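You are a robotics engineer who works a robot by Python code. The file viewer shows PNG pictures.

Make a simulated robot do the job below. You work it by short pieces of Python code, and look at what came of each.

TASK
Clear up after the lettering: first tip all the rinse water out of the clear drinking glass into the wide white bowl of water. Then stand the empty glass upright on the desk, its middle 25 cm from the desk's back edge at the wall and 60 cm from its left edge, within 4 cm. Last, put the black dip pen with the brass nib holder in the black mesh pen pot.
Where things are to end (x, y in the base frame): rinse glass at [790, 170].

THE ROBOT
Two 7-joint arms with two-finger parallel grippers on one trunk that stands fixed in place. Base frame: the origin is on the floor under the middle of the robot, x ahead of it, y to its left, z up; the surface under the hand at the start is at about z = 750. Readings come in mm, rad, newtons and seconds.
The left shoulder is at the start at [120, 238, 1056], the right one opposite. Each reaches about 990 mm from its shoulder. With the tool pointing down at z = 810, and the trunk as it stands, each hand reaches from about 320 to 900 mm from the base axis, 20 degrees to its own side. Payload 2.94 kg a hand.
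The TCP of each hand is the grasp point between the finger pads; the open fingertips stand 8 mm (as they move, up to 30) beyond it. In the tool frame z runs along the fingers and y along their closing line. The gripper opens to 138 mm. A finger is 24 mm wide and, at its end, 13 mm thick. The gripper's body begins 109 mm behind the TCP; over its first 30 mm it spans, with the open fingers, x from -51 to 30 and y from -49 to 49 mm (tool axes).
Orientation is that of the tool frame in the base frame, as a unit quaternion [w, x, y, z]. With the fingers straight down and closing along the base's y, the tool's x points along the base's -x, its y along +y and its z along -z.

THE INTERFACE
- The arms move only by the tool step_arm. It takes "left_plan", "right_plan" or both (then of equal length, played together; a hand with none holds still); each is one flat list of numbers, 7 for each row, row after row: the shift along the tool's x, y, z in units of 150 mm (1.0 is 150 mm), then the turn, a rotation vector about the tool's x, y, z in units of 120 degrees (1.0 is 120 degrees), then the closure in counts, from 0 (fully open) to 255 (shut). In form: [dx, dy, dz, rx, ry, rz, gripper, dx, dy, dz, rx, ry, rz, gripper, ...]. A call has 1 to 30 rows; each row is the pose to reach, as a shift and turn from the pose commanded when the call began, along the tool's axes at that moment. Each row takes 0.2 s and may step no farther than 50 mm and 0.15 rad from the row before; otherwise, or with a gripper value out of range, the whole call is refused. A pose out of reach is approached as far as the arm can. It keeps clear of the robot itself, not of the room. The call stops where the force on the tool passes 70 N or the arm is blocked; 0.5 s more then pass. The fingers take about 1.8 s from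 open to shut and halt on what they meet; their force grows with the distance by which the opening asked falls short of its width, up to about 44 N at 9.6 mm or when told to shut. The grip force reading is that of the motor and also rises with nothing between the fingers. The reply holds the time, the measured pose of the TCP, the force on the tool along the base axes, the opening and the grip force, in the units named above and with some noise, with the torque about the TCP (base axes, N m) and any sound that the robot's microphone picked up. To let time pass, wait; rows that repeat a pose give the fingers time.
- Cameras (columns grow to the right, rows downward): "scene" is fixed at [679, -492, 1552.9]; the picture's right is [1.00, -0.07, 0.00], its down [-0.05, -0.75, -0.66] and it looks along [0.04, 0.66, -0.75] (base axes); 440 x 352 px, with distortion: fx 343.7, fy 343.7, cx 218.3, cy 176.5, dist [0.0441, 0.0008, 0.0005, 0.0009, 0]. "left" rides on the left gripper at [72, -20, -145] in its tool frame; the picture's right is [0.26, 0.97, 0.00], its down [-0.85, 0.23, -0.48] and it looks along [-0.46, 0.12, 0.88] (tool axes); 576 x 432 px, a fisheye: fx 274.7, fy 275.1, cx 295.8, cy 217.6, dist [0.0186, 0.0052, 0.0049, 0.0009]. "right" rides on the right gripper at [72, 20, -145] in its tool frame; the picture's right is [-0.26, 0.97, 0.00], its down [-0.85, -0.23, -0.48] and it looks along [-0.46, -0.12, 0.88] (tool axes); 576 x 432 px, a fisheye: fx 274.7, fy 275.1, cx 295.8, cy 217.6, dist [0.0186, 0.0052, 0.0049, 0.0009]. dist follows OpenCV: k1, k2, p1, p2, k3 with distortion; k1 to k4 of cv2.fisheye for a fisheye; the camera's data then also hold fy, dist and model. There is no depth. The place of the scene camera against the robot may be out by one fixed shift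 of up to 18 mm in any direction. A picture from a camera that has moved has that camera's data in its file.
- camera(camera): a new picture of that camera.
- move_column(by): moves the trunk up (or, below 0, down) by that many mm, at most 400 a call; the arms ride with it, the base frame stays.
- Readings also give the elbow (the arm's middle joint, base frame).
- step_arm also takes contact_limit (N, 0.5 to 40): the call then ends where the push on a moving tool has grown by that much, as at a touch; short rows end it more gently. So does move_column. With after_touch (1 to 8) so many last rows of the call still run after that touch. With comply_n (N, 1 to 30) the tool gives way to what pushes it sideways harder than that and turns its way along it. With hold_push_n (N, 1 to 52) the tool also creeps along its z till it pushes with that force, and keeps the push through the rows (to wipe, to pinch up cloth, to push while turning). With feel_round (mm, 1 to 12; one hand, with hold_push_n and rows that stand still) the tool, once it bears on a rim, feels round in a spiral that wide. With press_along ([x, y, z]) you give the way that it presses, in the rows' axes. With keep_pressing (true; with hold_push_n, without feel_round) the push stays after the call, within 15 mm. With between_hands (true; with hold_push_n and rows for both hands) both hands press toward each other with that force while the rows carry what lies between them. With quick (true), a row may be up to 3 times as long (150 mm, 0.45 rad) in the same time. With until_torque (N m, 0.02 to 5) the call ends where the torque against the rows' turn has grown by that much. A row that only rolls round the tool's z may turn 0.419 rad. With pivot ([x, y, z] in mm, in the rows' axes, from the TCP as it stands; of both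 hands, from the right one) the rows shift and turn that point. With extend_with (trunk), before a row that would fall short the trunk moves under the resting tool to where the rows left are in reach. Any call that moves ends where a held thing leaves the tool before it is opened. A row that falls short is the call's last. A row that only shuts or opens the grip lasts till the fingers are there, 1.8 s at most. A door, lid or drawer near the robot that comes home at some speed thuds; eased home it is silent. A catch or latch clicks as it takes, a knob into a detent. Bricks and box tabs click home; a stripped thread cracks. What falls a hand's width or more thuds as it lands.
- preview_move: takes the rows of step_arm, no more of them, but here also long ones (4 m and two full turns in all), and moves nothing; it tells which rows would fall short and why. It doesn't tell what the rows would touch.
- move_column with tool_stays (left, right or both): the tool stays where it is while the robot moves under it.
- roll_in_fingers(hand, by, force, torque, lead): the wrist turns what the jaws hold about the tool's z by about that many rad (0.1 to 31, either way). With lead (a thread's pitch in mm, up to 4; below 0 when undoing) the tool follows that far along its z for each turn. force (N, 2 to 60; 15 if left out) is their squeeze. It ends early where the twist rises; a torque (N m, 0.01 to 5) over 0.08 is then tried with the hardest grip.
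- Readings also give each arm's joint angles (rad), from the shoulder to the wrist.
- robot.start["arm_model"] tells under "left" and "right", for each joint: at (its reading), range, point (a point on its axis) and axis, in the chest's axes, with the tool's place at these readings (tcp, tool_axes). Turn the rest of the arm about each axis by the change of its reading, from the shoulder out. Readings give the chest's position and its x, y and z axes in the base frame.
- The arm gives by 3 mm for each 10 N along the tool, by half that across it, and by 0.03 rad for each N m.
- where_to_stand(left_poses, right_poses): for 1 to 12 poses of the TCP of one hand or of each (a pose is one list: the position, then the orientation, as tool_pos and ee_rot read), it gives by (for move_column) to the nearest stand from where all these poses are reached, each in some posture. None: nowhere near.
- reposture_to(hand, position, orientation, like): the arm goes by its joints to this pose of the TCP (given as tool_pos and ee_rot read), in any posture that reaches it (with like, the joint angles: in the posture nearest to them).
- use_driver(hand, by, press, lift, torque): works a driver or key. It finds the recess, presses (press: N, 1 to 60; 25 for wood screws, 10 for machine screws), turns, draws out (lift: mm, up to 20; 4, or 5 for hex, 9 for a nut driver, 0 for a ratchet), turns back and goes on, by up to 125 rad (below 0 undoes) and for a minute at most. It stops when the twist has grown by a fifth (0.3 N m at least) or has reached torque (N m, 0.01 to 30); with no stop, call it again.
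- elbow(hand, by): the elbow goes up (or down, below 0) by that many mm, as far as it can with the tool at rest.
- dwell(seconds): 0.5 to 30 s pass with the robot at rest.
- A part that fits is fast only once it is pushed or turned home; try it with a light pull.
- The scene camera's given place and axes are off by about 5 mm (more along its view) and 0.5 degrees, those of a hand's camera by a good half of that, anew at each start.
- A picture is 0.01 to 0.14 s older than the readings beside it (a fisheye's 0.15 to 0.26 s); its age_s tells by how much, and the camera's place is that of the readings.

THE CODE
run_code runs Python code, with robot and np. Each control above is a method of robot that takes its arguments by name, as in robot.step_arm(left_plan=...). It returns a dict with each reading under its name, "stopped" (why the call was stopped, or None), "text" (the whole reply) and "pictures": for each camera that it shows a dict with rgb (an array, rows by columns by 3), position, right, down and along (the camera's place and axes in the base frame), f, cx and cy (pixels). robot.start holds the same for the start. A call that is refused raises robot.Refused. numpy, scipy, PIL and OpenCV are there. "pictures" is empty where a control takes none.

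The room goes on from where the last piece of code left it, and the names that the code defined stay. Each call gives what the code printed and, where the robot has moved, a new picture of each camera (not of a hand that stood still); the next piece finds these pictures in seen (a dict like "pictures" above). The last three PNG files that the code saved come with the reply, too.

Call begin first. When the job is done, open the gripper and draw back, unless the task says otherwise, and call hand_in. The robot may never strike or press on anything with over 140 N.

Request:
begin()

```text
The code runs in /workdir/runs/start0.
time: 0.0
left_tool_pos: [611.2, 355.0, 1114.6]
left_ee_rot: [0.0, 0.0, 1.0, 0.001]
left_wrist_force: [-0.3, -0.6, -0.1]
left_torque: [0.03, 0.02, -0.01]
left_finger_gap: 138.1
left_grasp_force: 0.0
left_joint angles: [2.327, 0.01, 1.546, 1.593, 1.124, 2.011, 1.876]
left_elbow: [429.9, 92.2, 1213.6]
right_tool_pos: [553.0, -202.9, 1146.5]
right_ee_rot: [-0.001, -0.001, 1.0, 0.0]
right_wrist_force: [-0.4, -0.7, -0.1]
right_torque: [0.02, 0.0, 0.01]
right_finger_gap: 138.2
right_grasp_force: 0.0
right_joint angles: [2.231, 1.192, -1.312, 1.396, -1.101, 2.011, -2.334]
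right_elbow: [368.5, -447.0, 1242.8]
trunk travel left (down, up): [-200.0, 534.0]
chest position: [78.7, -0.1, 1029.9]
chest axes: [[0.9763, 0.0, -0.2166], [0.0, 1.0, 0.0001], [0.2166, -0.0001, 0.9763]]
at 0 s; pictures: scene, right, left
```

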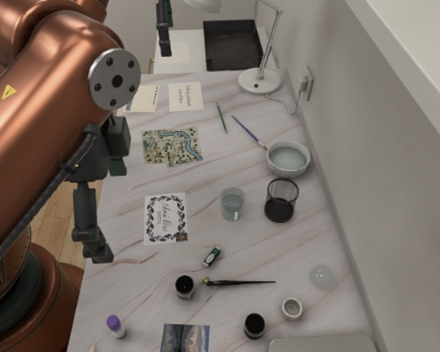

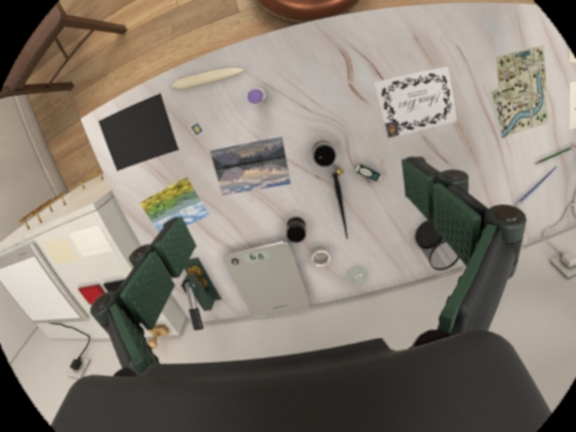

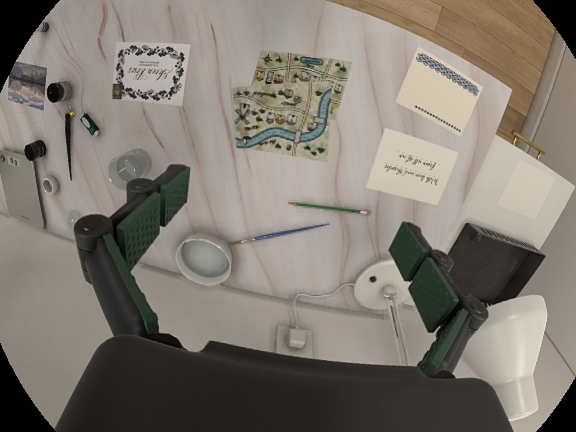

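```python
import numpy as np, cv2
from PIL import Image
from scipy.spatial.transform import Rotation as R
print(robot.start.keys())
for k,v in robot.start['pictures'].items():
    print(k,{a:(b if a!='rgb' else b.shape) for a,b in v.items()})
print(robot.start['arm_model'])
print(robot.start['text'])
def up(p,name,s=3,box=None):
    im=p['rgb'] if isinstance(p,dict) else p
    if box: im=im[box[1]:box[3],box[0]:box[2]]
    Image.fromarray(cv2.resize(np.ascontiguousarray(im),None,fx=s,fy=s,interpolation=cv2.INTER_CUBIC)).save(name)
P0=robot.start['pictures']
up(P0['scene'],'a.png',5,(140,110,360,352))
up(P0['left'],'b.png',4,(0,40,300,320))
up(P0['right'],'c.png',4,(250,100,520,320))
```

```text
dict_keys(['stopped', 'text', 'time', 'left_tool_pos', 'left_ee_rot', 'left_wrist_force', 'left_torque', 'left_finger_gap', 'left_grasp_force', 'left_joint angles', 'left_elbow', 'right_tool_pos', 'right_ee_rot', 'right_wrist_force', 'right_torque', 'right_finger_gap', 'right_grasp_force', 'right_joint angles', 'right_elbow', 'trunk travel left (down, up)', 'chest position', 'chest axes', 'pictures', 'arm_model'])
scene {'position': array([ 679. , -492. , 1552.9]), 'right': array([ 0.9978, -0.0662,  0.    ]), 'down': array([-0.0498, -0.7503, -0.6592]), 'along': array([ 0.0436,  0.6578, -0.752 ]), 'f': 343.7, 'cx': 218.3, 'cy': 176.5, 'fy': 343.7, 'dist': array([0.0441, 0.0008, 0.0005, 0.0009, 0.    ]), 'model': 'radial', 'age_s': 0.046, 'rgb': (352, 440, 3)}
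right {'position': array([ 482.6, -182.1, 1292.3]), 'right': array([0.2619, 0.9651, 0.0014]), 'down': array([ 0.8494, -0.2311,  0.4744]), 'along': array([ 0.4581, -0.1231, -0.8803]), 'f': 274.7, 'cx': 295.8, 'cy': 217.6, 'fy': 275.1, 'dist': array([0.0186, 0.0052, 0.0049, 0.0009]), 'model': 'fisheye', 'age_s': 0.191, 'rgb': (432, 576, 3)}
left {'position': array([ 539.8,  335.6, 1258.9]), 'right': array([-2.627e-01,  9.649e-01,  2.000e-04]), 'down': array([0.8484, 0.2309, 0.4763]), 'along': array([ 0.4595,  0.1253, -0.8793]), 'f': 274.7, 'cx': 295.8, 'cy': 217.6, 'fy': 275.1, 'dist': array([0.0186, 0.0052, 0.0049, 0.0009]), 'model': 'fisheye', 'age_s': 0.215, 'rgb': (432, 576, 3)}
{'left': {'at': [2.3267, 0.011, 1.54619, 1.59436, 1.12486, 2.00992, 1.8764], 'range': [[-1.15192, 2.96706], [-0.40143, 2.56563], [-2.56563, 2.56563], [0.03491, 2.51327], [-2.86234, 2.86234], [-2.00713, 2.00713], [-3.00197, 3.00197]], 'point': [[19.5, 175.1, 0.0], [35.4, 238.1, 35.2], [113.7, 185.7, 96.3], [302.4, 90.5, 254.4], [343.9, 171.8, 324.4], [445.7, 354.9, 449.4], [457.6, 354.9, 395.7]], 'axis': [[0.0001, -0.9554, -0.2954], [-0.6863, -0.2149, 0.6948], [-0.6971, 0.4666, -0.5443], [-0.6912, -0.2359, 0.6831], [-0.1738, -0.8632, -0.474], [-0.931, 0.301, -0.2067], [-0.2167, 0.0001, 0.9762]], 'slides': [False, False, False, False, False, False, False], 'tcp': [501.4, 354.9, 198.5], 'tool_axes': [[-0.9762, 0.0, -0.2167], [0.0001, 1.0, -0.0001], [0.2167, -0.0001, -0.9762]]}, 'right': {'at': [2.23001, 1.19223, -1.31319, 1.39661, -1.10183, 2.00992, -2.33298], 'range': [[-1.15192, 2.96706], [-0.40143, 2.56563], [-2.56563, 2.56563], [0.03491, 2.51327], [-2.86234, 2.86234], [-2.00713, 2.00713], [-3.00197, 3.00197]], 'point': [[19.5, -174.8, 0.0], [36.7, -238.3, 33.7], [92.4, -309.1, 100.9], [236.3,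 -449.6, 271.9], [306.7, -401.2, 348.9], [382.1, -202.1, 468.0], [394.0, -202.1, 414.3]], 'axis': [[-0.0002, -0.9553, 0.2956], [0.6128, -0.2337, -0.7548], [0.4958, -0.6301, 0.5976], [-0.7494, 0.0373, 0.6611], [0.5181, 0.6548, 0.5504], [-0.7065, 0.6903, -0.1562], [0.2161, 0.0003, -0.9764]], 'slides': [False, False, False, False, False, False, False], 'tcp': [437.7, -202.0, 217.1], 'tool_axes': [[-0.9764, -0.0002, -0.2161], [-0.0003, 1.0, 0.0002], [0.2161, 0.0003, -0.9764]]}}
time: 0.0
left_tool_pos: [611.2, 355.0, 1114.6]
left_ee_rot: [0.0, 0.0, 1.0, 0.001]
left_wrist_force: [-0.3, -0.6, -0.1]
left_torque: [0.03, 0.02, -0.01]
left_finger_gap: 138.1
left_grasp_force: 0.0
left_joint angles: [2.327, 0.01, 1.546, 1.593, 1.124, 2.011, 1.876]
left_elbow: [429.9, 92.2, 1213.6]
right_tool_pos: [553.0, -202.9, 1146.5]
right_ee_rot: [-0.001, -0.001, 1.0, 0.0]
right_wrist_force: [-0.4, -0.7, -0.1]
right_torque: [0.02, 0.0, 0.01]
right_finger_gap: 138.2
right_grasp_force: 0.0
right_joint angles: [2.231, 1.192, -1.312, 1.396, -1.101, 2.011, -2.334]
right_elbow: [368.5, -447.0, 1242.8]
trunk travel left (down, up): [-200.0, 534.0]
chest position: [78.7, -0.1, 1029.9]
chest axes: [[0.9763, 0.0, -0.2166], [0.0, 1.0, 0.0001], [0.2166, -0.0001, 0.9763]]
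at 0 s; pictures: a.png, b.png, c.png
```

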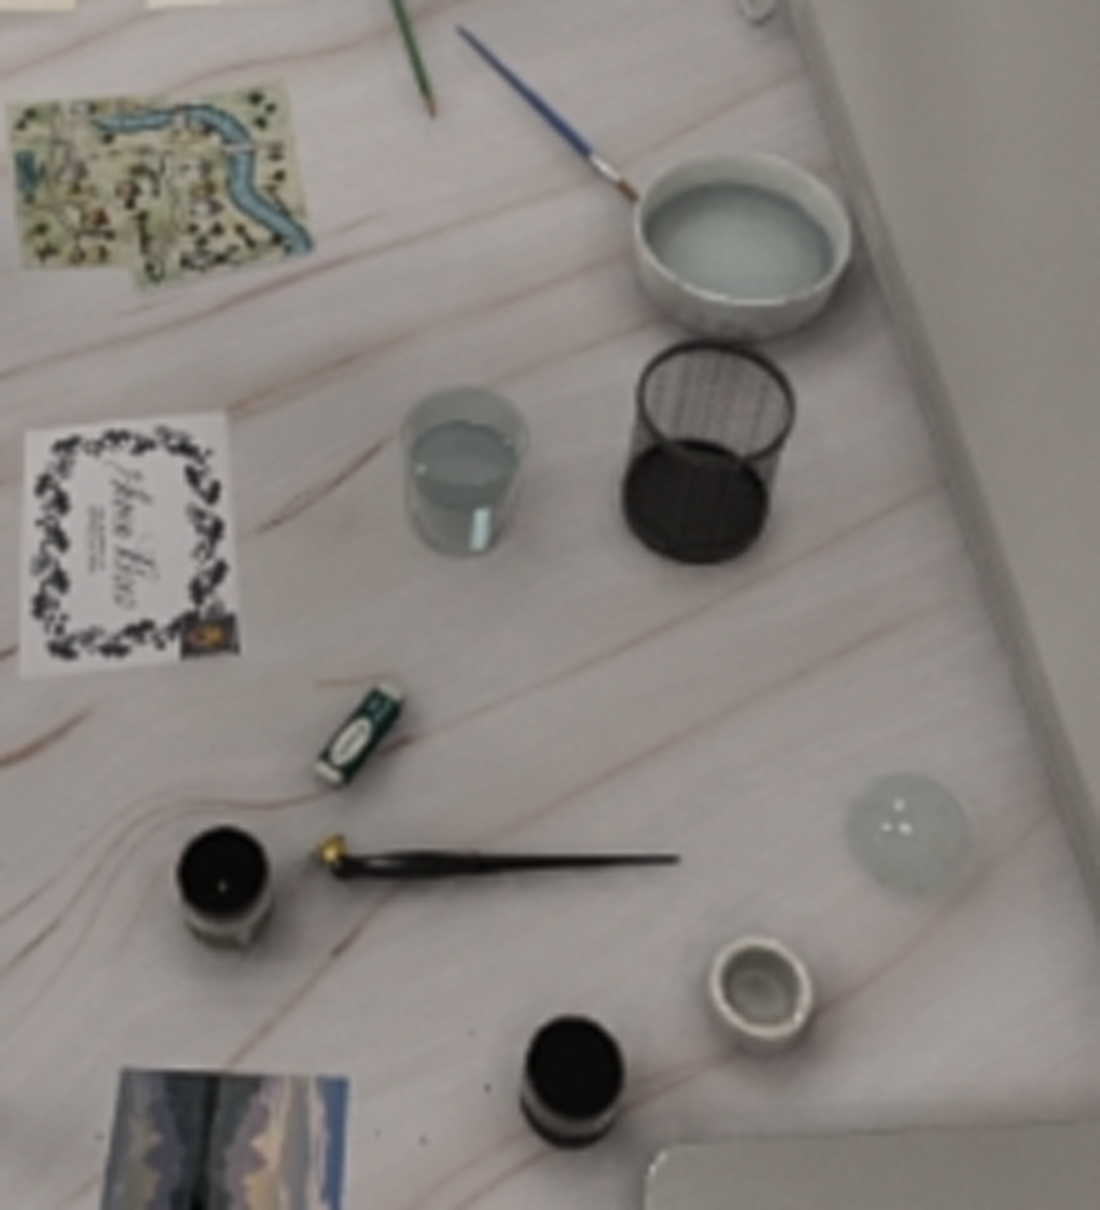

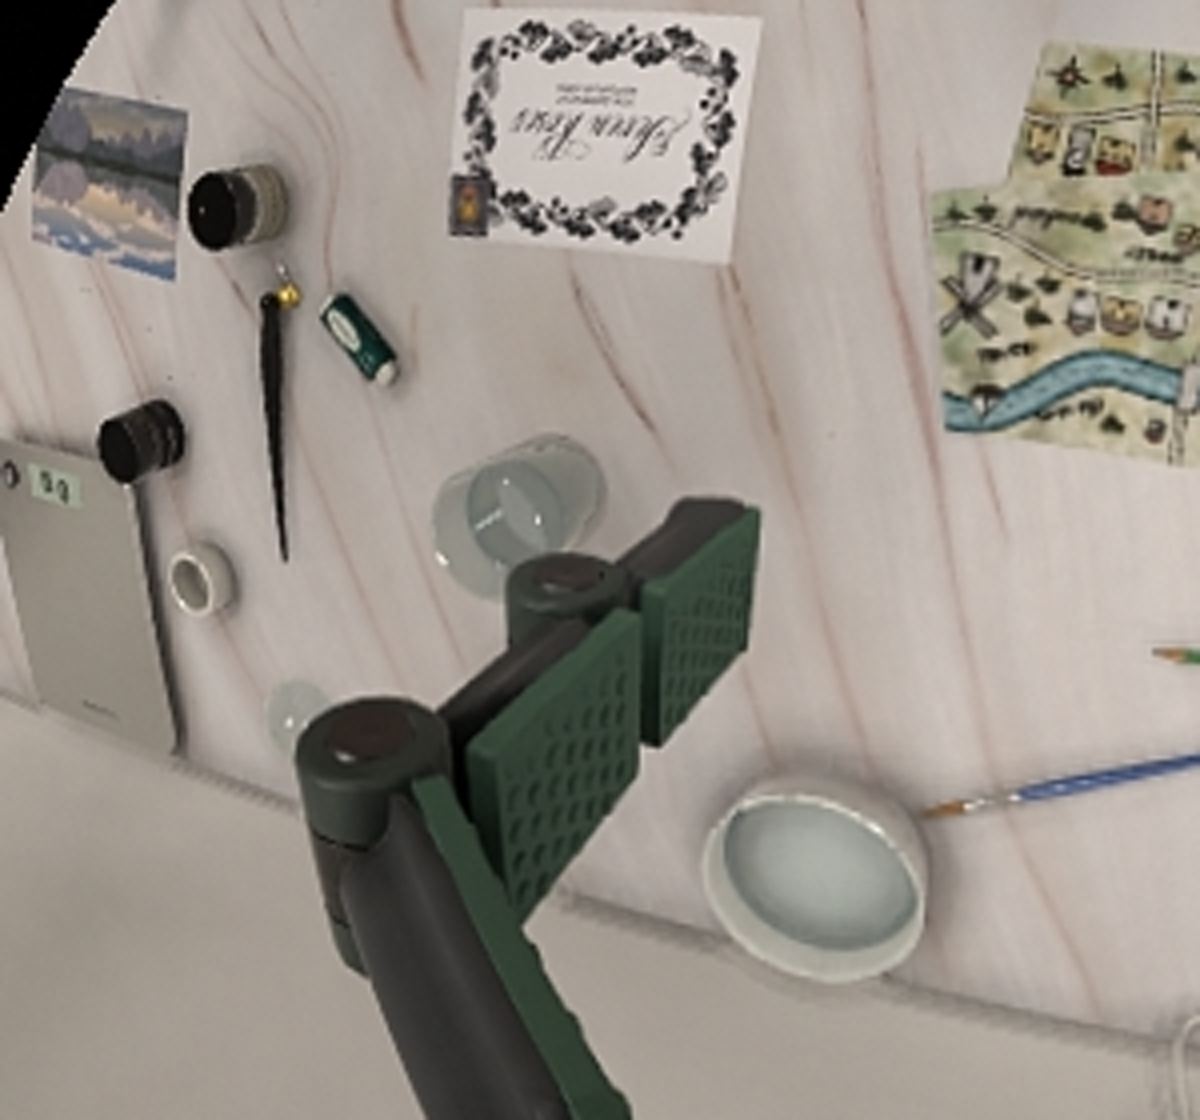

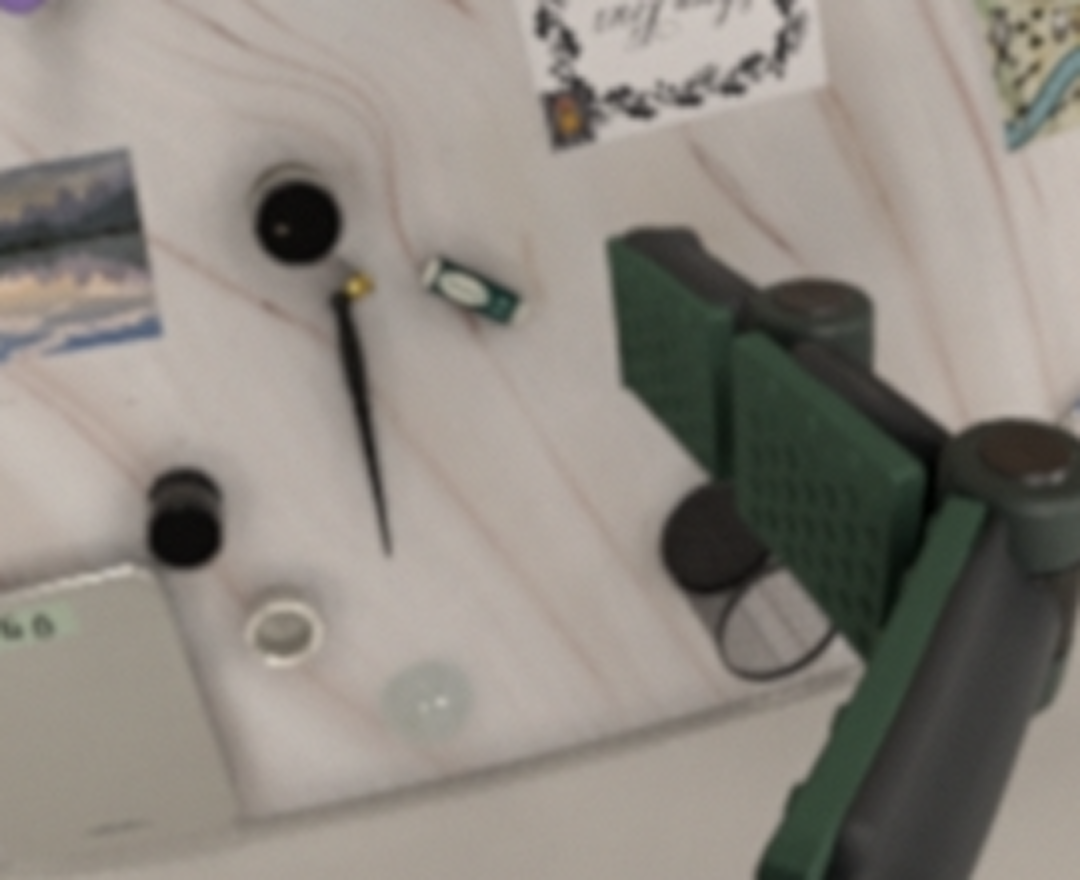

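```python
def Kof(p): return np.array([[p['f'],0,p['cx']],[0,p['fy'],p['cy']],[0,0,1.]])
def Rc(p): return np.array([p['right'],p['down'],p['along']]).T
def ray(p,u,v):
    pt=np.array([[[u,v]]],float)
    if p['model']=='fisheye': n=cv2.fisheye.undistortPoints(pt,Kof(p),np.array(p['dist'],float))
    else: n=cv2.undistortPoints(pt,Kof(p),np.array(p['dist'],float))
    d=Rc(p)@np.array([n[0,0,0],n[0,0,1],1]); return d/np.linalg.norm(d)
def proj(p,X):
    X=np.atleast_2d(np.array(X,float)); c=(X-p['position'])@Rc(p)
    if p['model']=='fisheye':
        r=np.hypot(c[:,0],c[:,1]); th=np.arctan2(r,c[:,2]); k=p['dist']
        td=th*(1+k[0]*th**2+k[1]*th**4+k[2]*th**6+k[3]*th**8)
        s=td/np.maximum(r,1e-9)
        return np.stack([p['cx']+p['f']*s*c[:,0],p['cy']+p['fy']*s*c[:,1]],1)
    o,_=cv2.projectPoints(c.reshape(-1,1,3),np.zeros(3),np.zeros(3),Kof(p),np.array(p['dist'],float))
    return o.reshape(-1,2)
def onz(p,u,v,z=750):
    d=ray(p,u,v); return p['position']+d*(z-p['position'][2])/d[2]
def tri(*obs):
    A=np.zeros((3,3));b=np.zeros(3);L=[]
    for p,u,v in obs:
        d=ray(p,u,v);M=np.eye(3)-np.outer(d,d);A+=M;b+=M@p['position'];L.append((M,p['position']))
    X=np.linalg.solve(A,b); return X.round(1),[round(float(np.linalg.norm(M@(X-o))),1) for M,o in L]
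np.set_printoptions(suppress=True,precision=3,linewidth=150)
S=lambda u,v:(P0['scene'],140+(u+.5)/5-.5,110+(v+.5)/5-.5)
Lf=lambda u,v:(P0['left'],(u+.5)/4-.5,40+(v+.5)/4-.5)
Rt=lambda u,v:(P0['right'],250+(u+.5)/4-.5,100+(v+.5)/4-.5)
print('pen tail',tri(S(680,860),Lf(285,562),Rt(389,556)),tri(Lf(285,562),Rt(389,556)))
print('brass',tri(S(331,850),Lf(288,295),Rt(358,286)),tri(Lf(288,295),Rt(358,286)))
print('card corner',tri(S(241,655),Lf(448,237),Rt(553,153)),tri(Lf(448,237),Rt(553,153)))
print('card corner2',tri(S(226,411),Lf(728,263),Rt(829,86)),tri(Lf(728,263),Rt(829,86)))
print('glass rim',tri(S(466,432),Lf(495,533)))
print('glass base',tri(S(464,505),Lf(555,485)))
print('bowl rim',tri(S(742,228),Lf(815,886)))
print('pot rim',tri(S(716,402),Rt(778,622)))
print('pot base',tri(S(695,500),Rt(715,538)))
print('wall',onz(*S(1000,640)),onz(*S(800,80)),onz(*Lf(700,935)),onz(*Rt(500,770)))
print('left edge',onz(P0['left'],512,88),onz(P0['left'],447,240))
print('front edge',onz(P0['left'],340,5),onz(P0['right'],82,119),onz(P0['right'],300,22))
```

```text
pen tail (array([ 842.5, -149. ,  761.1]), [5.5, 3.9, 7.5]) (array([ 851. , -155.8,  749.5]), [0.4, 0.4])
brass (array([ 676.5, -135. ,  763.4]), [6.5, 4.6, 7.9]) (array([ 682.2, -141.9,  750.8]), [0.1, 0.1])
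card corner (array([633.4, -23.1, 760.2]), [6.1, 4.2, 6.7]) (array([637.1, -27.2, 750. ]), [1.6, 1.6])
card corner2 (array([625.4, 139.4, 762.4]), [5.9, 2.7, 6.5]) (array([628.3, 137.6, 753. ]), [0.9, 0.9])
glass rim (array([754.5,  65.3, 834.7]), [0.1, 0.1])
glass base (array([753.7,  62.5, 771.6]), [1.4, 1.4])
bowl rim (array([939. , 235.6, 801.3]), [2.8, 2.8])
pot rim (array([877.5,  43.7, 868.4]), [5.2, 5.2])
pot base (array([877.1,  42.7, 783.8]), [6.1, 6.1])
wall [1034.255  -27.504  750.   ] [1029.779  431.362  750.   ] [1045.825  149.037  750.   ] [1050.005 -107.577  750.   ]
left edge [380.888 771.363 750.   ] [768.484 783.054 750.   ]
front edge [383.208 372.221 750.   ] [ 381.301 -671.654  750.   ] [ 373.807 -143.861  750.   ]
at 0 s; pictures: none, as the robot has not moved
```

```python
from scipy.optimize import least_squares
AM=robot.start['arm_model']
last=robot.start
def q2R(q): return R.from_quat([q[1],q[2],q[3],q[0]])
def R2q(r):
    q=r.as_quat(); return [float(q[3]),float(q[0]),float(q[1]),float(q[2])]
def chest(st=None):
    st=st or last
    return np.array(st['chest position'],float),np.array(st['chest axes'],float).T
def fk(h,q,st=None,pts=False,dz=0):
    m=AM[h];Rm=np.eye(3);t=np.zeros(3);J=[]
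    for i in range(7):
        a=np.array(m['axis'][i]);a=a/np.linalg.norm(a);p=np.array(m['point'][i])
        J.append(Rm@p+t)
        r=R.from_rotvec(a*(q[i]-m['at'][i])).as_matrix()
        t=Rm@(p-r@p)+t;Rm=Rm@r
    c,C=chest(st);c=c+[0,0,dz]
    P=C@(Rm@np.array(m['tcp'])+t)+c;O=C@Rm@np.array(m['tool_axes']).T
    if pts: return P,R.from_matrix(O),np.array([C@j+c for j in J])
    return P,R.from_matrix(O)
for h in('left','right'):
    P,O,J=fk(h,last[h+'_joint angles'],pts=True);print(h,P,R2q(O));print(J)
def ik(h,P,O,q0,w=0.02,dz=0):
    lo,hi=np.array(AM[h]['range']).T
    def f(q):
        p,o=fk(h,q,dz=dz);return np.r_[(p-P)/100,(o*O.inv()).as_rotvec()*2,w*(q-q0)]
    s=least_squares(f,np.clip(q0,lo+.03,hi-.03),bounds=(lo+.02,hi-.02))
    p,o=fk(h,s.x,dz=dz);return s.x,np.linalg.norm(p-P),(o*O.inv()).magnitude()
def ori(head,tilt,roll=0):
    # head: heading deg, tilt: deg below horizontal, roll 0 = camera (tool x) on top
    h,t=np.radians([head,tilt])
    z=np.array([np.cos(h)*np.cos(t),np.sin(h)*np.cos(t),-np.sin(t)])
    x=np.array([np.cos(h)*np.sin(t),np.sin(h)*np.sin(t),np.cos(t)])
    return R.from_matrix(np.array([x,np.cross(z,x),z]).T)*R.from_rotvec([0,0,np.radians(roll)])
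print('lamp head',tri((P0['scene'],203,5),(P0['left'],505,335)))
rng=np.random.default_rng(0)
lo,hi=np.array(AM['left']['range']).T
for k in range(12):
    q0=np.array(last['left_joint angles']) if k==0 else rng.uniform(lo,hi)
    q,e,eo=ik('left',np.array([755,60,800.]),ori(-15,30),q0,w=0.002)
    print(q,round(e,1),round(eo,3),fk('left',q,pts=True)[2][3])
```

```text
left [ 611.292  354.014 1115.368] [-0.0005545771869462183, 0.0010168160233643981, 0.9999992896410987, 0.00028150775531091474]
[[  97.738  175.    1025.694]
 [ 120.882  237.995 1056.627]
 [ 210.51   185.486 1099.294]
 [ 428.883   90.012 1212.738]
 [ 484.73   171.115 1272.201]
 [ 611.572  353.841 1372.386]
 [ 611.492  353.878 1317.381]]
right [ 552.627 -201.868 1147.923] [-6.681317294561624e-05, -0.0010742983179031222, 0.9999992502918278, 0.0005838106768025718]
[[  97.738 -174.9   1025.659]
 [ 121.82  -238.398 1054.847]
 [ 190.742 -309.17  1108.447]
 [ 368.195 -449.594 1244.405]
 [ 453.478 -401.217 1304.53 ]
 [ 552.594 -202.196 1404.919]
 [ 552.601 -202.147 1349.914]]
lamp head (array([ 706.8,  638.6, 1096.7]), [10.5, 10.5])
[ 1.936 -0.295  2.546  1.871  2.842  1.812  2.982] 76.4 1.305 [ 430.904   27.267 1009.924]
[ 1.641  0.961 -1.449  1.902 -2.664  0.997  1.487] 0.0 0.0 [ 448.687  430.094 1058.207]
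[ 1.788 -0.381  2.546  1.575 -2.842  1.566 -2.239] 93.3 0.6 [411.452  17.309 953.663]
[ 2.275 -0.381  2.546  0.991 -2.088 -0.776 -2.982] 95.8 0.658 [ 384.824  -25.646 1101.81 ]
[-1.132  2.546  1.104  2.003  2.842  0.413  2.392] 87.1 0.407 [ 350.49   479.182 1158.886]
[ 0.856  0.542 -0.391  1.911 -2.826  1.258  0.544] 0.0 0.0 [364.224 385.346 784.172]
[ 0.831  0.501 -0.35   1.913 -2.842  1.268  0.493] 0.0 0.0 [358.146 374.715 772.612]
[ 0.797  0.446 -0.645  1.981  0.047 -1.287 -2.373] 0.0 0.0 [344.479 352.37  750.802]
[ 2.461  0.243 -2.546  1.99  -2.842  0.998 -2.982] 42.0 0.404 [ 422.065  119.402 1247.314]
[ 1.863  0.224 -2.546  0.055 -2.842 -1.355 -2.982] 121.6 1.085 [ 493.09   172.242 1031.781]
[ 0.693 -0.381  0.208  1.976  2.842  1.324 -0.327] 7.8 0.167 [262.165  88.136 721.819]
[ 1.673  0.969 -1.827  2.021  0.129 -0.998 -1.228] 0.0 0.0 [ 446.714  433.453 1058.186]
at 0 s; pictures: none, as the robot has not moved
```

```python
from scipy.spatial.transform import Slerp
grip={'left':0,'right':0}
def pose(h): return np.array(last[h+'_tool_pos'],float),q2R(last[h+'_ee_rot'])
def rows_for(h,poses,g=None,base=None):
    P0_,O0=base or pose(h);out=[]
    for i,(P,O) in enumerate(poses):
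        gg=grip[h] if g is None else (g[i] if hasattr(g,'__len__') else g)
        out+=list(O0.inv().apply(np.array(P,float)-P0_)/150)+list((O0.inv()*O).as_rotvec()/np.radians(120))+[gg]
    return [float(x) for x in out]
def line(A,B,step=30,rstep=0.1,ease=True,nmin=1):
    (Pa,Oa),(Pb,Ob)=A,B;Pa=np.array(Pa,float);Pb=np.array(Pb,float)
    rv=(Oa.inv()*Ob).as_rotvec()
    n=max(np.linalg.norm(Pb-Pa)/step,np.linalg.norm(rv)/rstep)
    n=max(nmin,int(np.ceil(n*(1.57 if ease else 1))))
    s=np.arange(1,n+1)/n
    if ease: s=(1-np.cos(np.pi*s))/2
    return [(Pa+(Pb-Pa)*t,Oa*R.from_rotvec(rv*t)) for t in s]
def rep(h,r=None):
    r=r or last
    print('t',r['time'],'stop',r['stopped'],h,r[h+'_tool_pos'],r[h+'_ee_rot'],'F',r[h+'_wrist_force'],'T',r[h+'_torque'],'gap',r[h+'_finger_gap'],r[h+'_grasp_force'],'q',r[h+'_joint angles'],'el',r[h+'_elbow'])
    ex=[l for l in r['text'].split('\n') if not l.startswith(('left_','right_','time','trunk travel','chest'))]
    if ex: print('   ',ex)
def run(h,poses,g=None,quiet=False,**kw):
    global last
    for i in range(0,len(poses),30):
        gg=g[i:i+30] if hasattr(g,'__len__') else g
        last=robot.step_arm(**{h+'_plan':rows_for(h,poses[i:i+30],gg)},**kw)
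        if gg is not None: grip[h]=gg[-1] if hasattr(gg,'__len__') else gg
        if last['stopped']: break
    if not quiet or last['stopped']: rep(h)
    return last
def move(h,P,O=None,g=None,step=40,rstep=0.12,**kw):
    A=pose(h);return run(h,line(A,(P,O if O is not None else A[1]),step,rstep),g,**kw)
def prev(h,poses):
    r=robot.preview_move(**{h+'_plan':rows_for(h,poses)});print(r['text'])
def cam(c): return robot.camera(camera=c)['pictures'][c]
prev('left',[([700,150,1020],ori(-10,90,180))])
prev('left',[([720,130,1000],ori(-10,80,180))])
print(R2q(ori(0,90,180)))
```

```text
every row is in reach
every row is in reach
[-3.061616997868383e-17, 6.123233995736766e-17, -1.0, 1.874699728327322e-33]
at 0 s; pictures: scene
```

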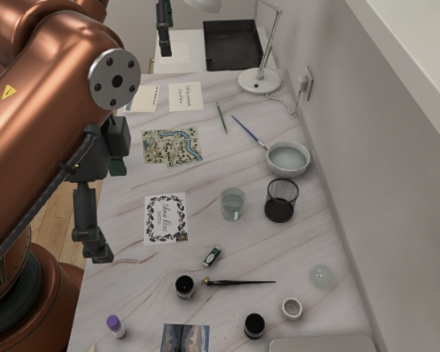

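```python
r=move('left',[720,140,980],ori(-10,85,180))
A1=cam('left');up(A1,'a.png',2.5)
```

```text
t 3.5 stop None left [719.0, 138.9, 979.8] [0.045, 0.085, 0.995, -0.004] F [-0.2, 0.8, -0.3] T [-0.02, -0.01, 0.02] gap 138.1 0.1 q [2.423, -0.29, 2.068, 1.532, 1.335, 1.642, 2.258] el [375.8, -6.5, 1177.1]
    ["left joints allow a turn about the tool's z of: [5.411, -0.698]"]
at 4 s; pictures: scene, left, a.png
```

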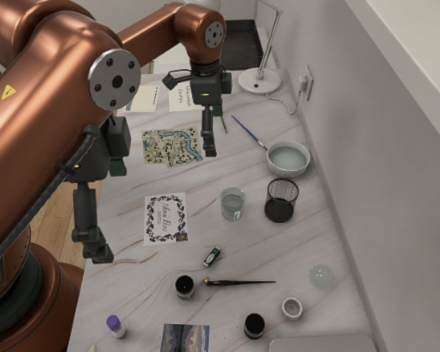

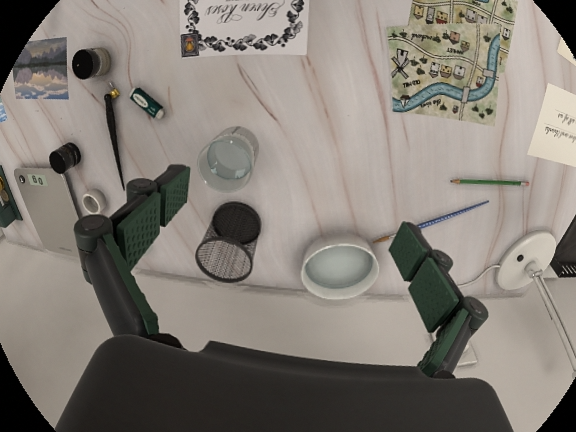

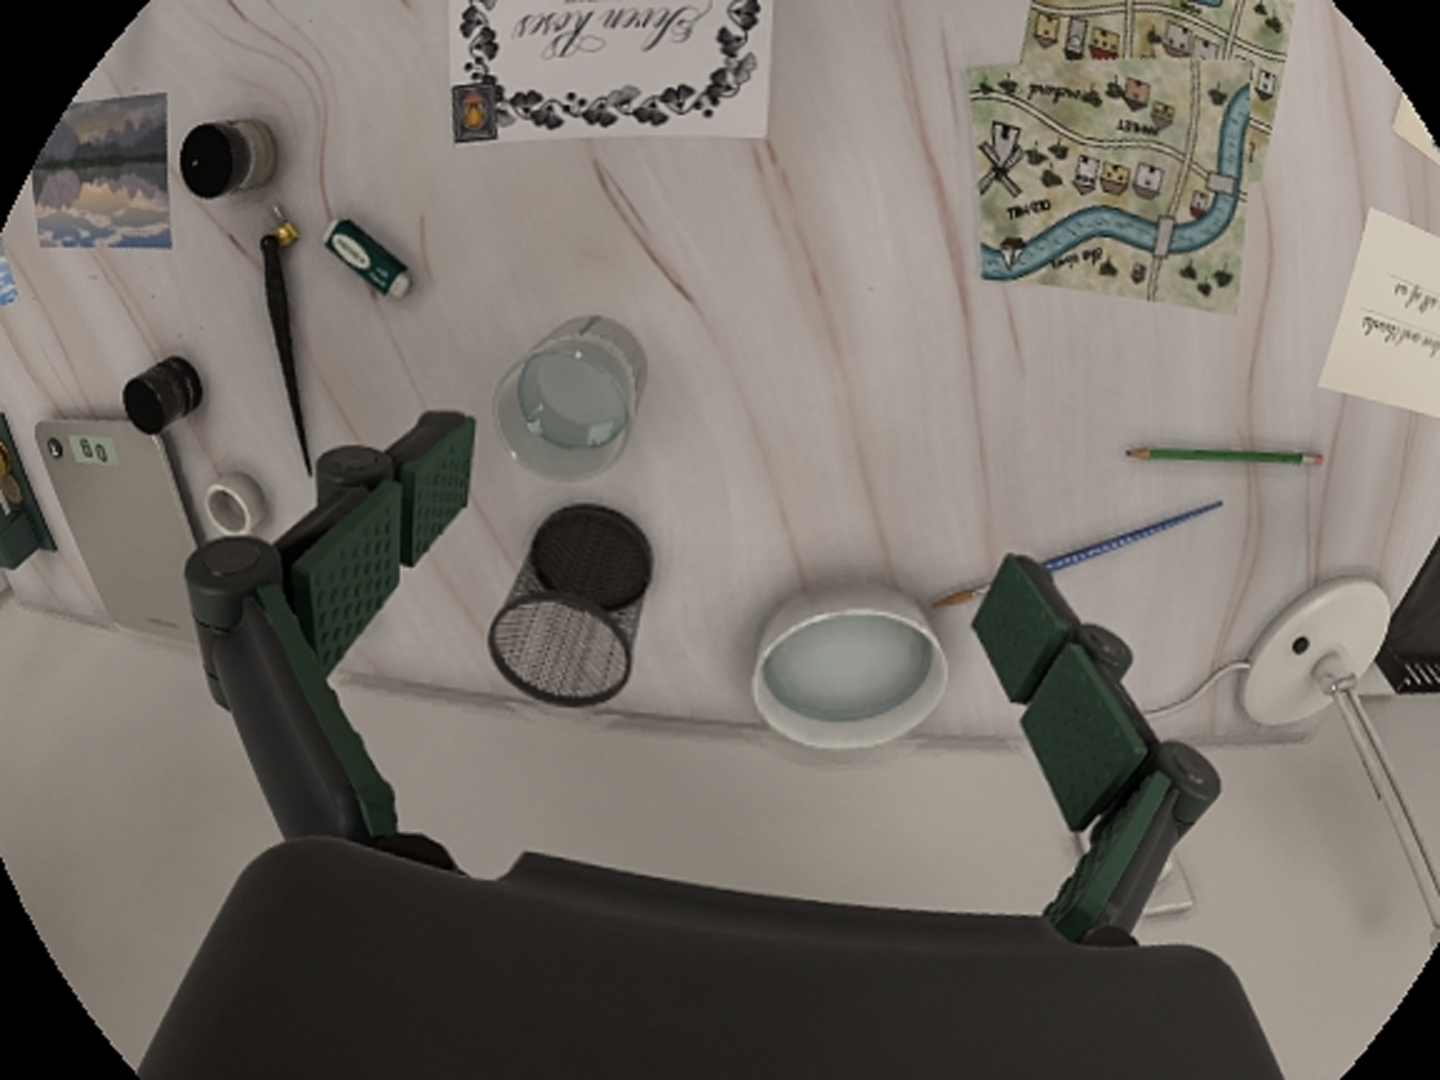

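```python
up(A1,'a.png',6,(180,110,390,310))
r=move('left',[740,30,940],ori(-20,80,180))
A2=cam('left');up(A2,'b.png',2.5)
```

```text
t 5.1 stop None left [739.7, 29.1, 941.5] [0.083, 0.177, 0.981, -0.015] F [-0.8, -0.3, 0.2] T [0.05, 0.01, 0.03] gap 138.1 0.1 q [2.426, -0.419, 2.157, 1.464, 1.473, 1.548, 2.271] el [354.8, -41.8, 1148.9]
    ["left joints allow a turn about the tool's z of: [5.236, -0.698]"]
at 5 s; pictures: scene, left, a.png, b.png
```

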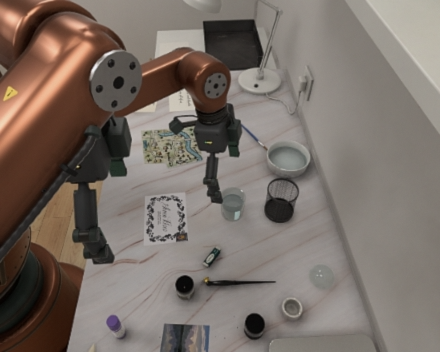

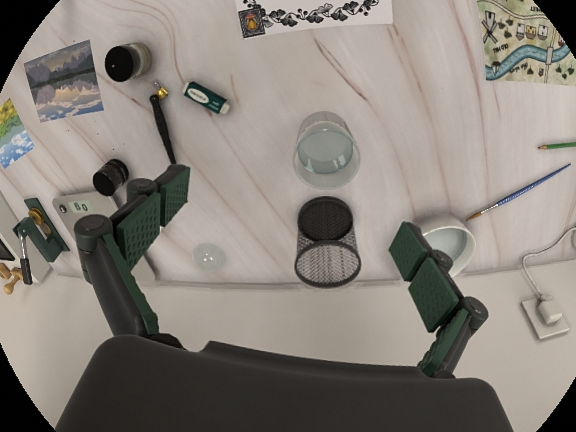

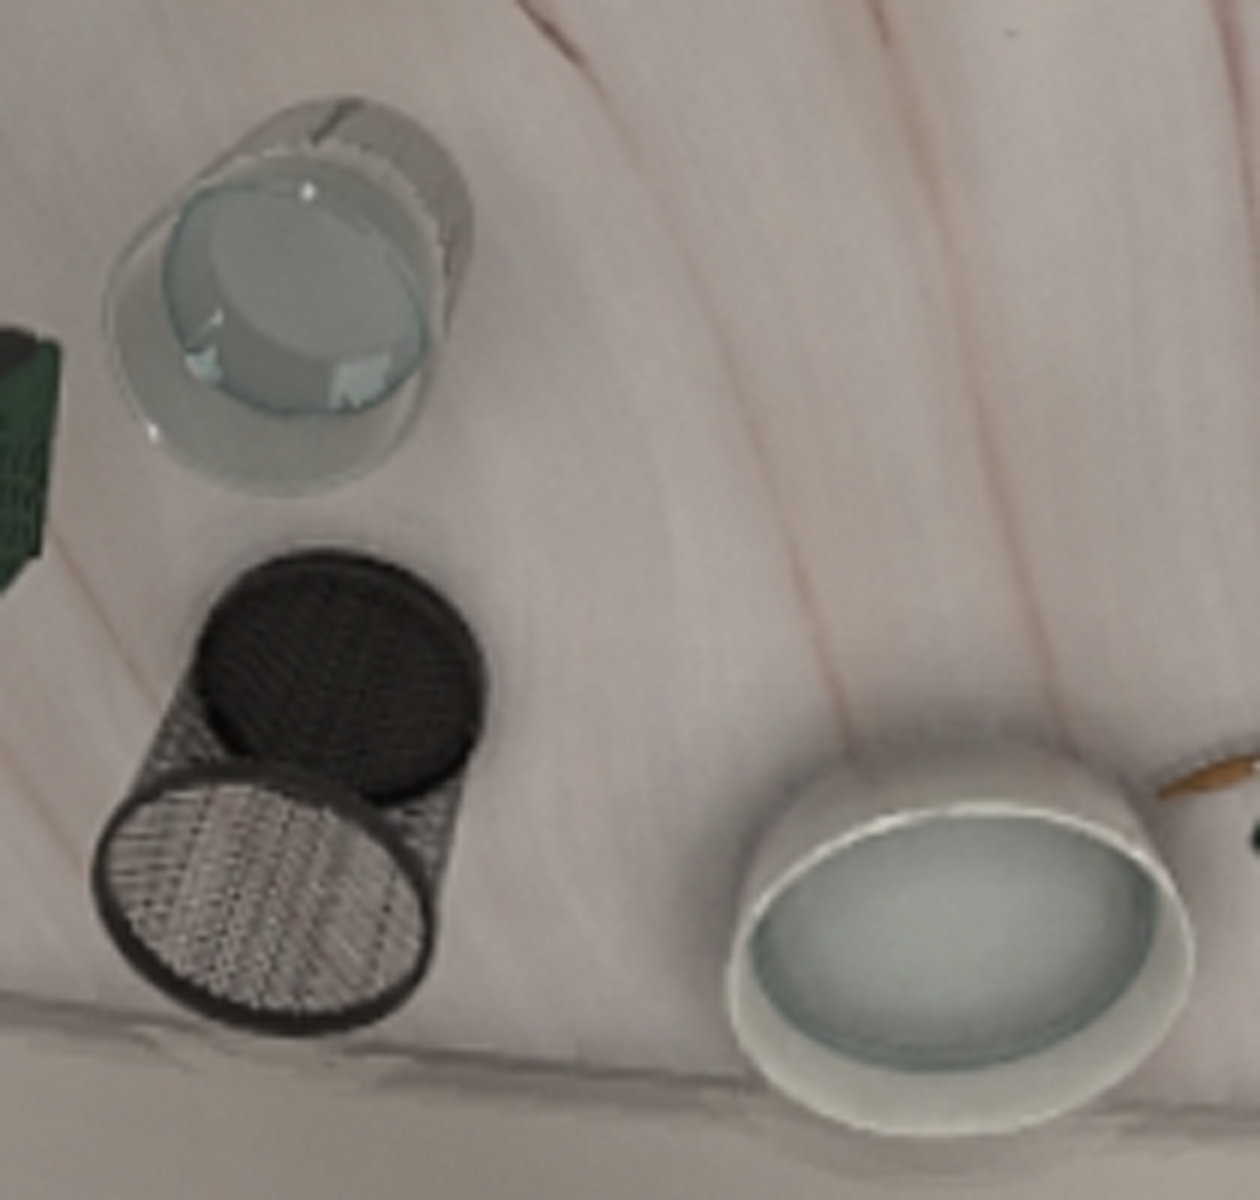

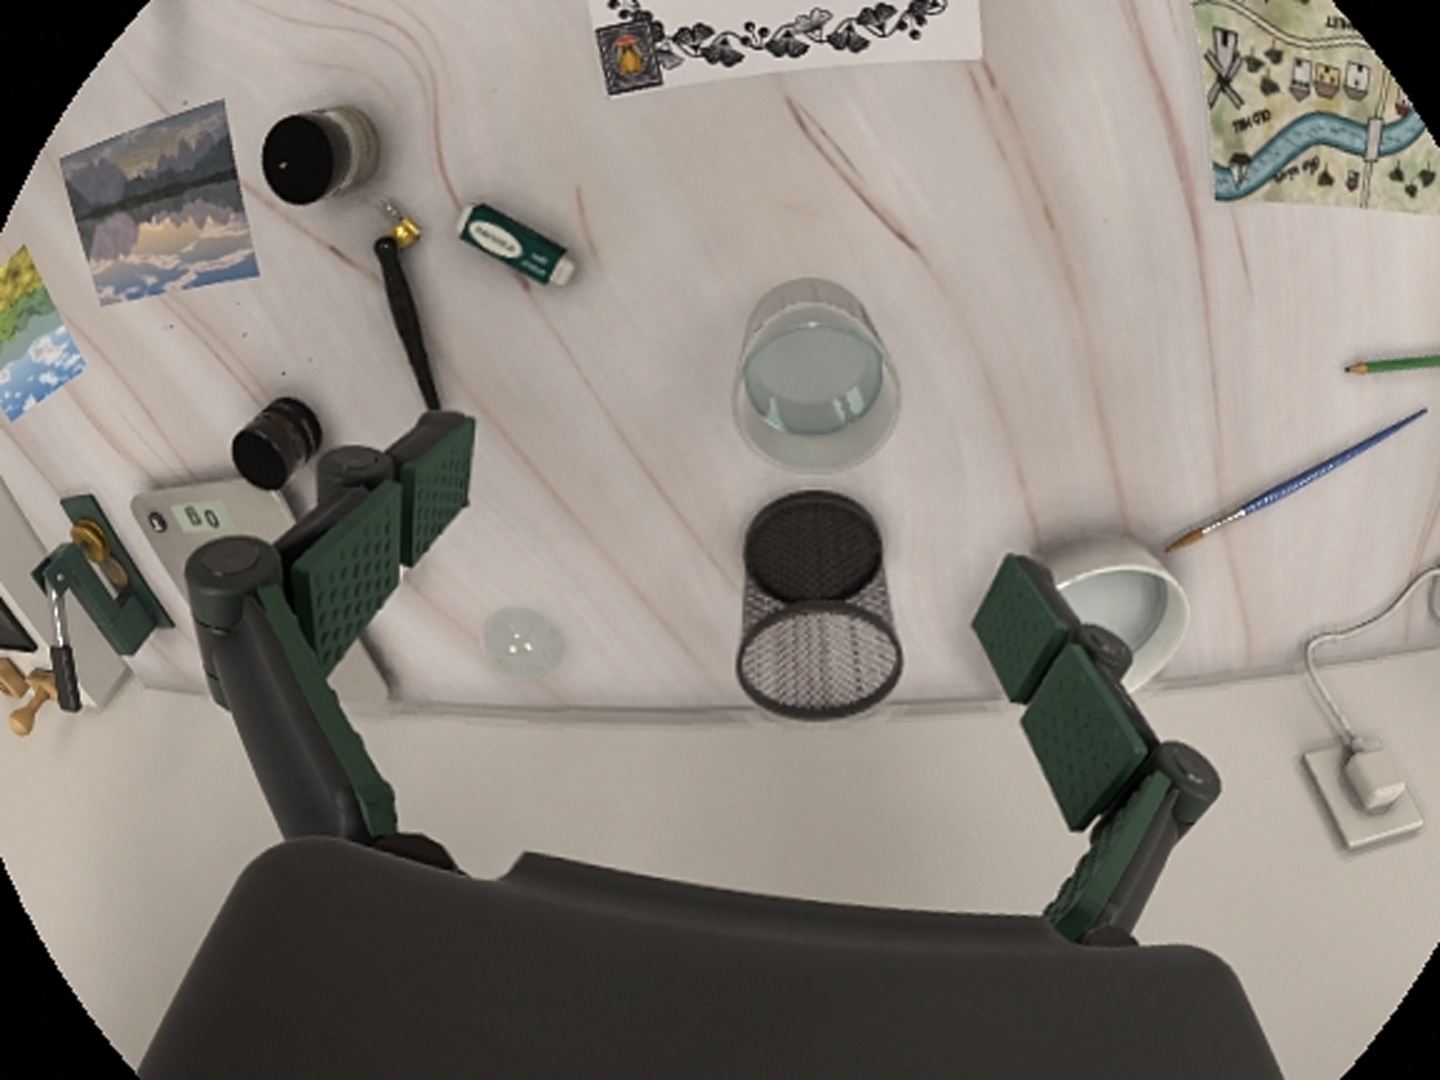

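```python
def Z(p,s,x0=0,y0=0): return lambda u,v:(p,x0+(u+.5)/s-.5,y0+(v+.5)/s-.5)
a1=Z(A1,6,180,110);a2=Z(A2,2.5);a1b=Z(A1,2.5)
def fitc(obs,x0,zfix=None):
    def f(x):
        z=x[2] if zfix is None else zfix
        return [np.linalg.norm(onz(p,u,v,z)[:2]-x[:2])-x[3] for p,u,v in obs]+[1e-6*(x[2]-x0[2])]
    s=least_squares(f,x0);return s.x.round(1),np.round(s.fun,1)
def circ(c,n=60):
    t=np.linspace(0,2*np.pi,n);return np.stack([c[0]+c[3]*np.cos(t),c[1]+c[3]*np.sin(t),c[2]+0*t],1)
def over(p,curves,name,s=4,box=None):
    box=box or (0,0,p['rgb'].shape[1],p['rgb'].shape[0])
    im=cv2.resize(np.ascontiguousarray(p['rgb'][box[1]:box[3],box[0]:box[2]]),None,fx=s,fy=s,interpolation=cv2.INTER_CUBIC)
    for c in curves:
        for u in proj(p,c):
            if np.all(np.abs(u)<5000): cv2.circle(im,(int(round((u[0]-box[0]+.5)*s-.5)),int(round((u[1]-box[1]+.5)*s-.5))),1,(255,0,0),-1)
    Image.fromarray(im).save(name)
g=[a1(*x) for x in[(103,320),(150,440),(280,497),(390,450),(440,320),(140,228)]]+[a2(*x) for x in[(733,400),(760,453),(818,474),(875,452),(901,398),(748,352),(886,350)]]+[Lf(432,520),Lf(445,570),Lf(490,599),Lf(450,478)]
print('glass',fitc(g,[755,60,835,33]))
pt=[a1(*x) for x in[(92,875),(150,783),(240,765),(380,815),(438,920),(400,1005),(300,1037),(150,978)]]+[a2(*x) for x in[(737,660),(818,600),(903,660),(820,720),(760,702),(880,700)]]+[Rt(718,635),Rt(765,681)]
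print('pot',fitc(pt,[885,35,850,40]))
b=[a1(*x) for x in[(725,990),(800,862),(975,803),(1130,848),(1195,965),(1110,1090),(940,1137),(780,1085)]]+[a2(*x) for x in[(1120,563),(1190,610),(1165,668),(1065,585)]]+[Lf(702,870),Lf(790,790),Lf(925,910),Lf(835,982),Lf(740,943)]
print('bowl',fitc(b,[940,230,805,66]))
print('glass base',fitc([a1(350,96),a1(430,125),a1(473,205),a1(280,115),a2(812,278),a2(775,290),a2(852,293),Lf(550,433),Lf(607,480),Lf(590,447)],[755,60,750,28],750))
print('water',fitc([a1(165,270),a1(215,378),a1(320,416),a1(420,350),a1(205,197),a2(745,375),a2(813,434),a2(882,375)],[755,60,790,28]))
print('card',tri(a1b(455,143),a2(609,98),Lf(448,237),Rt(553,153)),tri(a1b(767,136),a2(982,58),Lf(728,263),Rt(829,86)))
print('pen tail',tri(a1b(309,476),Lf(285,562),Rt(389,556)),'head',tri(a1b(268,241),a2(384,244),Lf(269,300),Rt(341,298)),'brass',tri(a1b(287,234),a2(406,232),Rt(358,286)))
```

```text
glass (array([763.4,  53.8, 823.6,  34. ]), array([-0.1, -0. , -0.4, -1.1,  2.4,  0.2, -0.3,  0.4,  1.4,  0.6, -0.9, -0.4, -0.9, -0.3,  0.8, -1.6,  0.1, -0. ]))
pot (array([892.4,  52. , 846.6,  41.7]), array([-0.7, -0.2,  0.6,  1.7, -0.2, -0.6,  0.2, -1.1, -0.1,  1.2, -2.7,  1.9,  0.3, -0.5, -1.6,  1.8, -0. ]))
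bowl (array([950.4, 230.7, 791.6,  65.7]), array([ 0.6,  0.2,  0.6, -0.9,  0.7,  1. , -0.5, -1.2,  0. , -3. ,  0.6, -2.3, -0.2,  3.2,  0.5,  0.6,  0.2, -0. ]))
glass base (array([761.7,  55.2, 750. ,  29. ]), array([ 1.4,  1.8,  1. ,  1.1, -2.4, -1.5, -2.2,  0.9, -0.6,  0.6,  0. ]))
water (array([763.5,  53.6, 795.9,  29.3]), array([ 0.3, -1.4, -1. , -0.3, -0.3,  0.6,  1.9,  0.3,  0. ]))
card (array([638. , -27.1, 748.8]), [1.8, 3.0, 1.4, 2.2]) (array([629.6, 137.7, 751.1]), [1.8, 3.4, 0.9, 2.0])
pen tail (array([ 850.1, -155.9,  750.1]), [1.1, 0.7, 0.8]) head (array([ 685.5, -152.3,  755.7]), [1.0, 1.9, 0.4, 0.9]) brass (array([ 683.3, -141.8,  749. ]), [1.2, 1.7, 0.6])
at 5 s; pictures: none, as the robot has not moved
```

```python
r=move('left',[740,340,1000],ori(-20,80,180))
A3=cam('left');up(A3,'a.png',2.5)
G=np.array([762,54,790.]);H=25;AL=25
Og=ori(H,AL)
q=np.array(last['right_joint angles'])
for P,O in [([560,-200,1100],ori(0,80,-180+60)),([560,-200,1050],ori(0,70,-60)),([600,-100,980],ori(15,45,0)),(G-Og.apply([0,0,110]),Og),(G,Og),(G+[0,0,110],Og)]+[([935,180,885],ori(30,AL,-a)) for a in (0,45,90,135,150)]+[([790,170,790],Og)]:
    q,e,eo=ik('right',np.array(P,float),O,q,w=0.01);J=fk('right',q,pts=True)[2]
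    print(np.round(P),q,round(e,1),round(eo,3),J[3].round(),J[5].round())
print(ori(30,AL,-90).apply(Og.inv().apply([0,0,1])))
```

```text
t 8.3 stop None left [739.5, 342.0, 995.8] [0.084, 0.173, 0.981, -0.017] F [0.3, -1.1, 0.6] T [0.01, -0.02, 0.01] gap 138.1 0.1 q [2.339, 0.08, 2.018, 1.484, 1.311, 1.574, 1.775] el [437.4, 112.8, 1212.4]
    ["left joints allow a turn about the tool's z of: [4.887, -1.222]"]
[ 560 -200 1100] [ 2.238  1.298 -1.392  1.638 -1.175  1.771 -1.226] 0.0 0.0 [ 343. -480. 1241.] [ 515. -200. 1353.]
[ 560 -200 1050] [ 2.238  1.396 -1.456  1.884 -1.302  1.554 -0.072] 0.0 0.0 [ 318. -506. 1233.] [ 472. -200. 1291.]
[ 600 -100  980] [ 2.022  1.279 -1.326  2.179 -1.849  1.228  1.216] 0.0 0.0 [ 367. -488. 1194.] [ 425. -147. 1162.]
[672.  12. 836.] [ 1.624  0.925 -1.372  2.143 -2.766  1.115  1.507] 0.0 0.0 [ 454. -421. 1052.] [461. -87. 945.]
[762.  54. 790.] [ 1.601  0.747 -1.412  1.767 -2.806  0.914  1.456] 0.0 0.0 [ 478. -365. 1021.] [551. -44. 899.]
[762.  54. 900.] [ 1.773  0.831 -1.363  1.798 -2.547  0.934  1.339] 0.0 0.0 [ 472. -375. 1092.] [ 551.  -44. 1009.]
[935 180 885] [ 1.732  0.288 -1.197  0.674 -2.091  0.479  0.461] 0.0 0.0 [ 495. -188. 1024.] [733.  64. 994.]
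[935 180 885] [ 1.776  0.297 -1.326  0.666 -1.999  0.438 -0.282] 0.0 0.0 [ 495. -186. 1037.] [733.  64. 994.]
[935 180 885] [ 1.814  0.3   -1.437  0.661 -1.918  0.402 -1.036] 0.0 0.0 [ 495. -183. 1049.] [733.  64. 994.]
[935 180 885] [ 1.845  0.3   -1.528  0.657 -1.847  0.371 -1.799] 0.0 0.0 [ 494. -180. 1057.] [733.  64. 994.]
[935 180 885] [ 1.854  0.3   -1.556  0.655 -1.824  0.362 -2.056] 0.0 0.0 [ 494. -179. 1060.] [733.  64. 994.]
[790 170 790] [ 1.446  0.407 -1.098  1.446 -2.842  0.961  1.115] 0.0 0.0 [ 482. -264.  933.] [579.  72. 899.]
[-0.785  0.593  0.179]
at 8 s; pictures: scene, left, a.png
```

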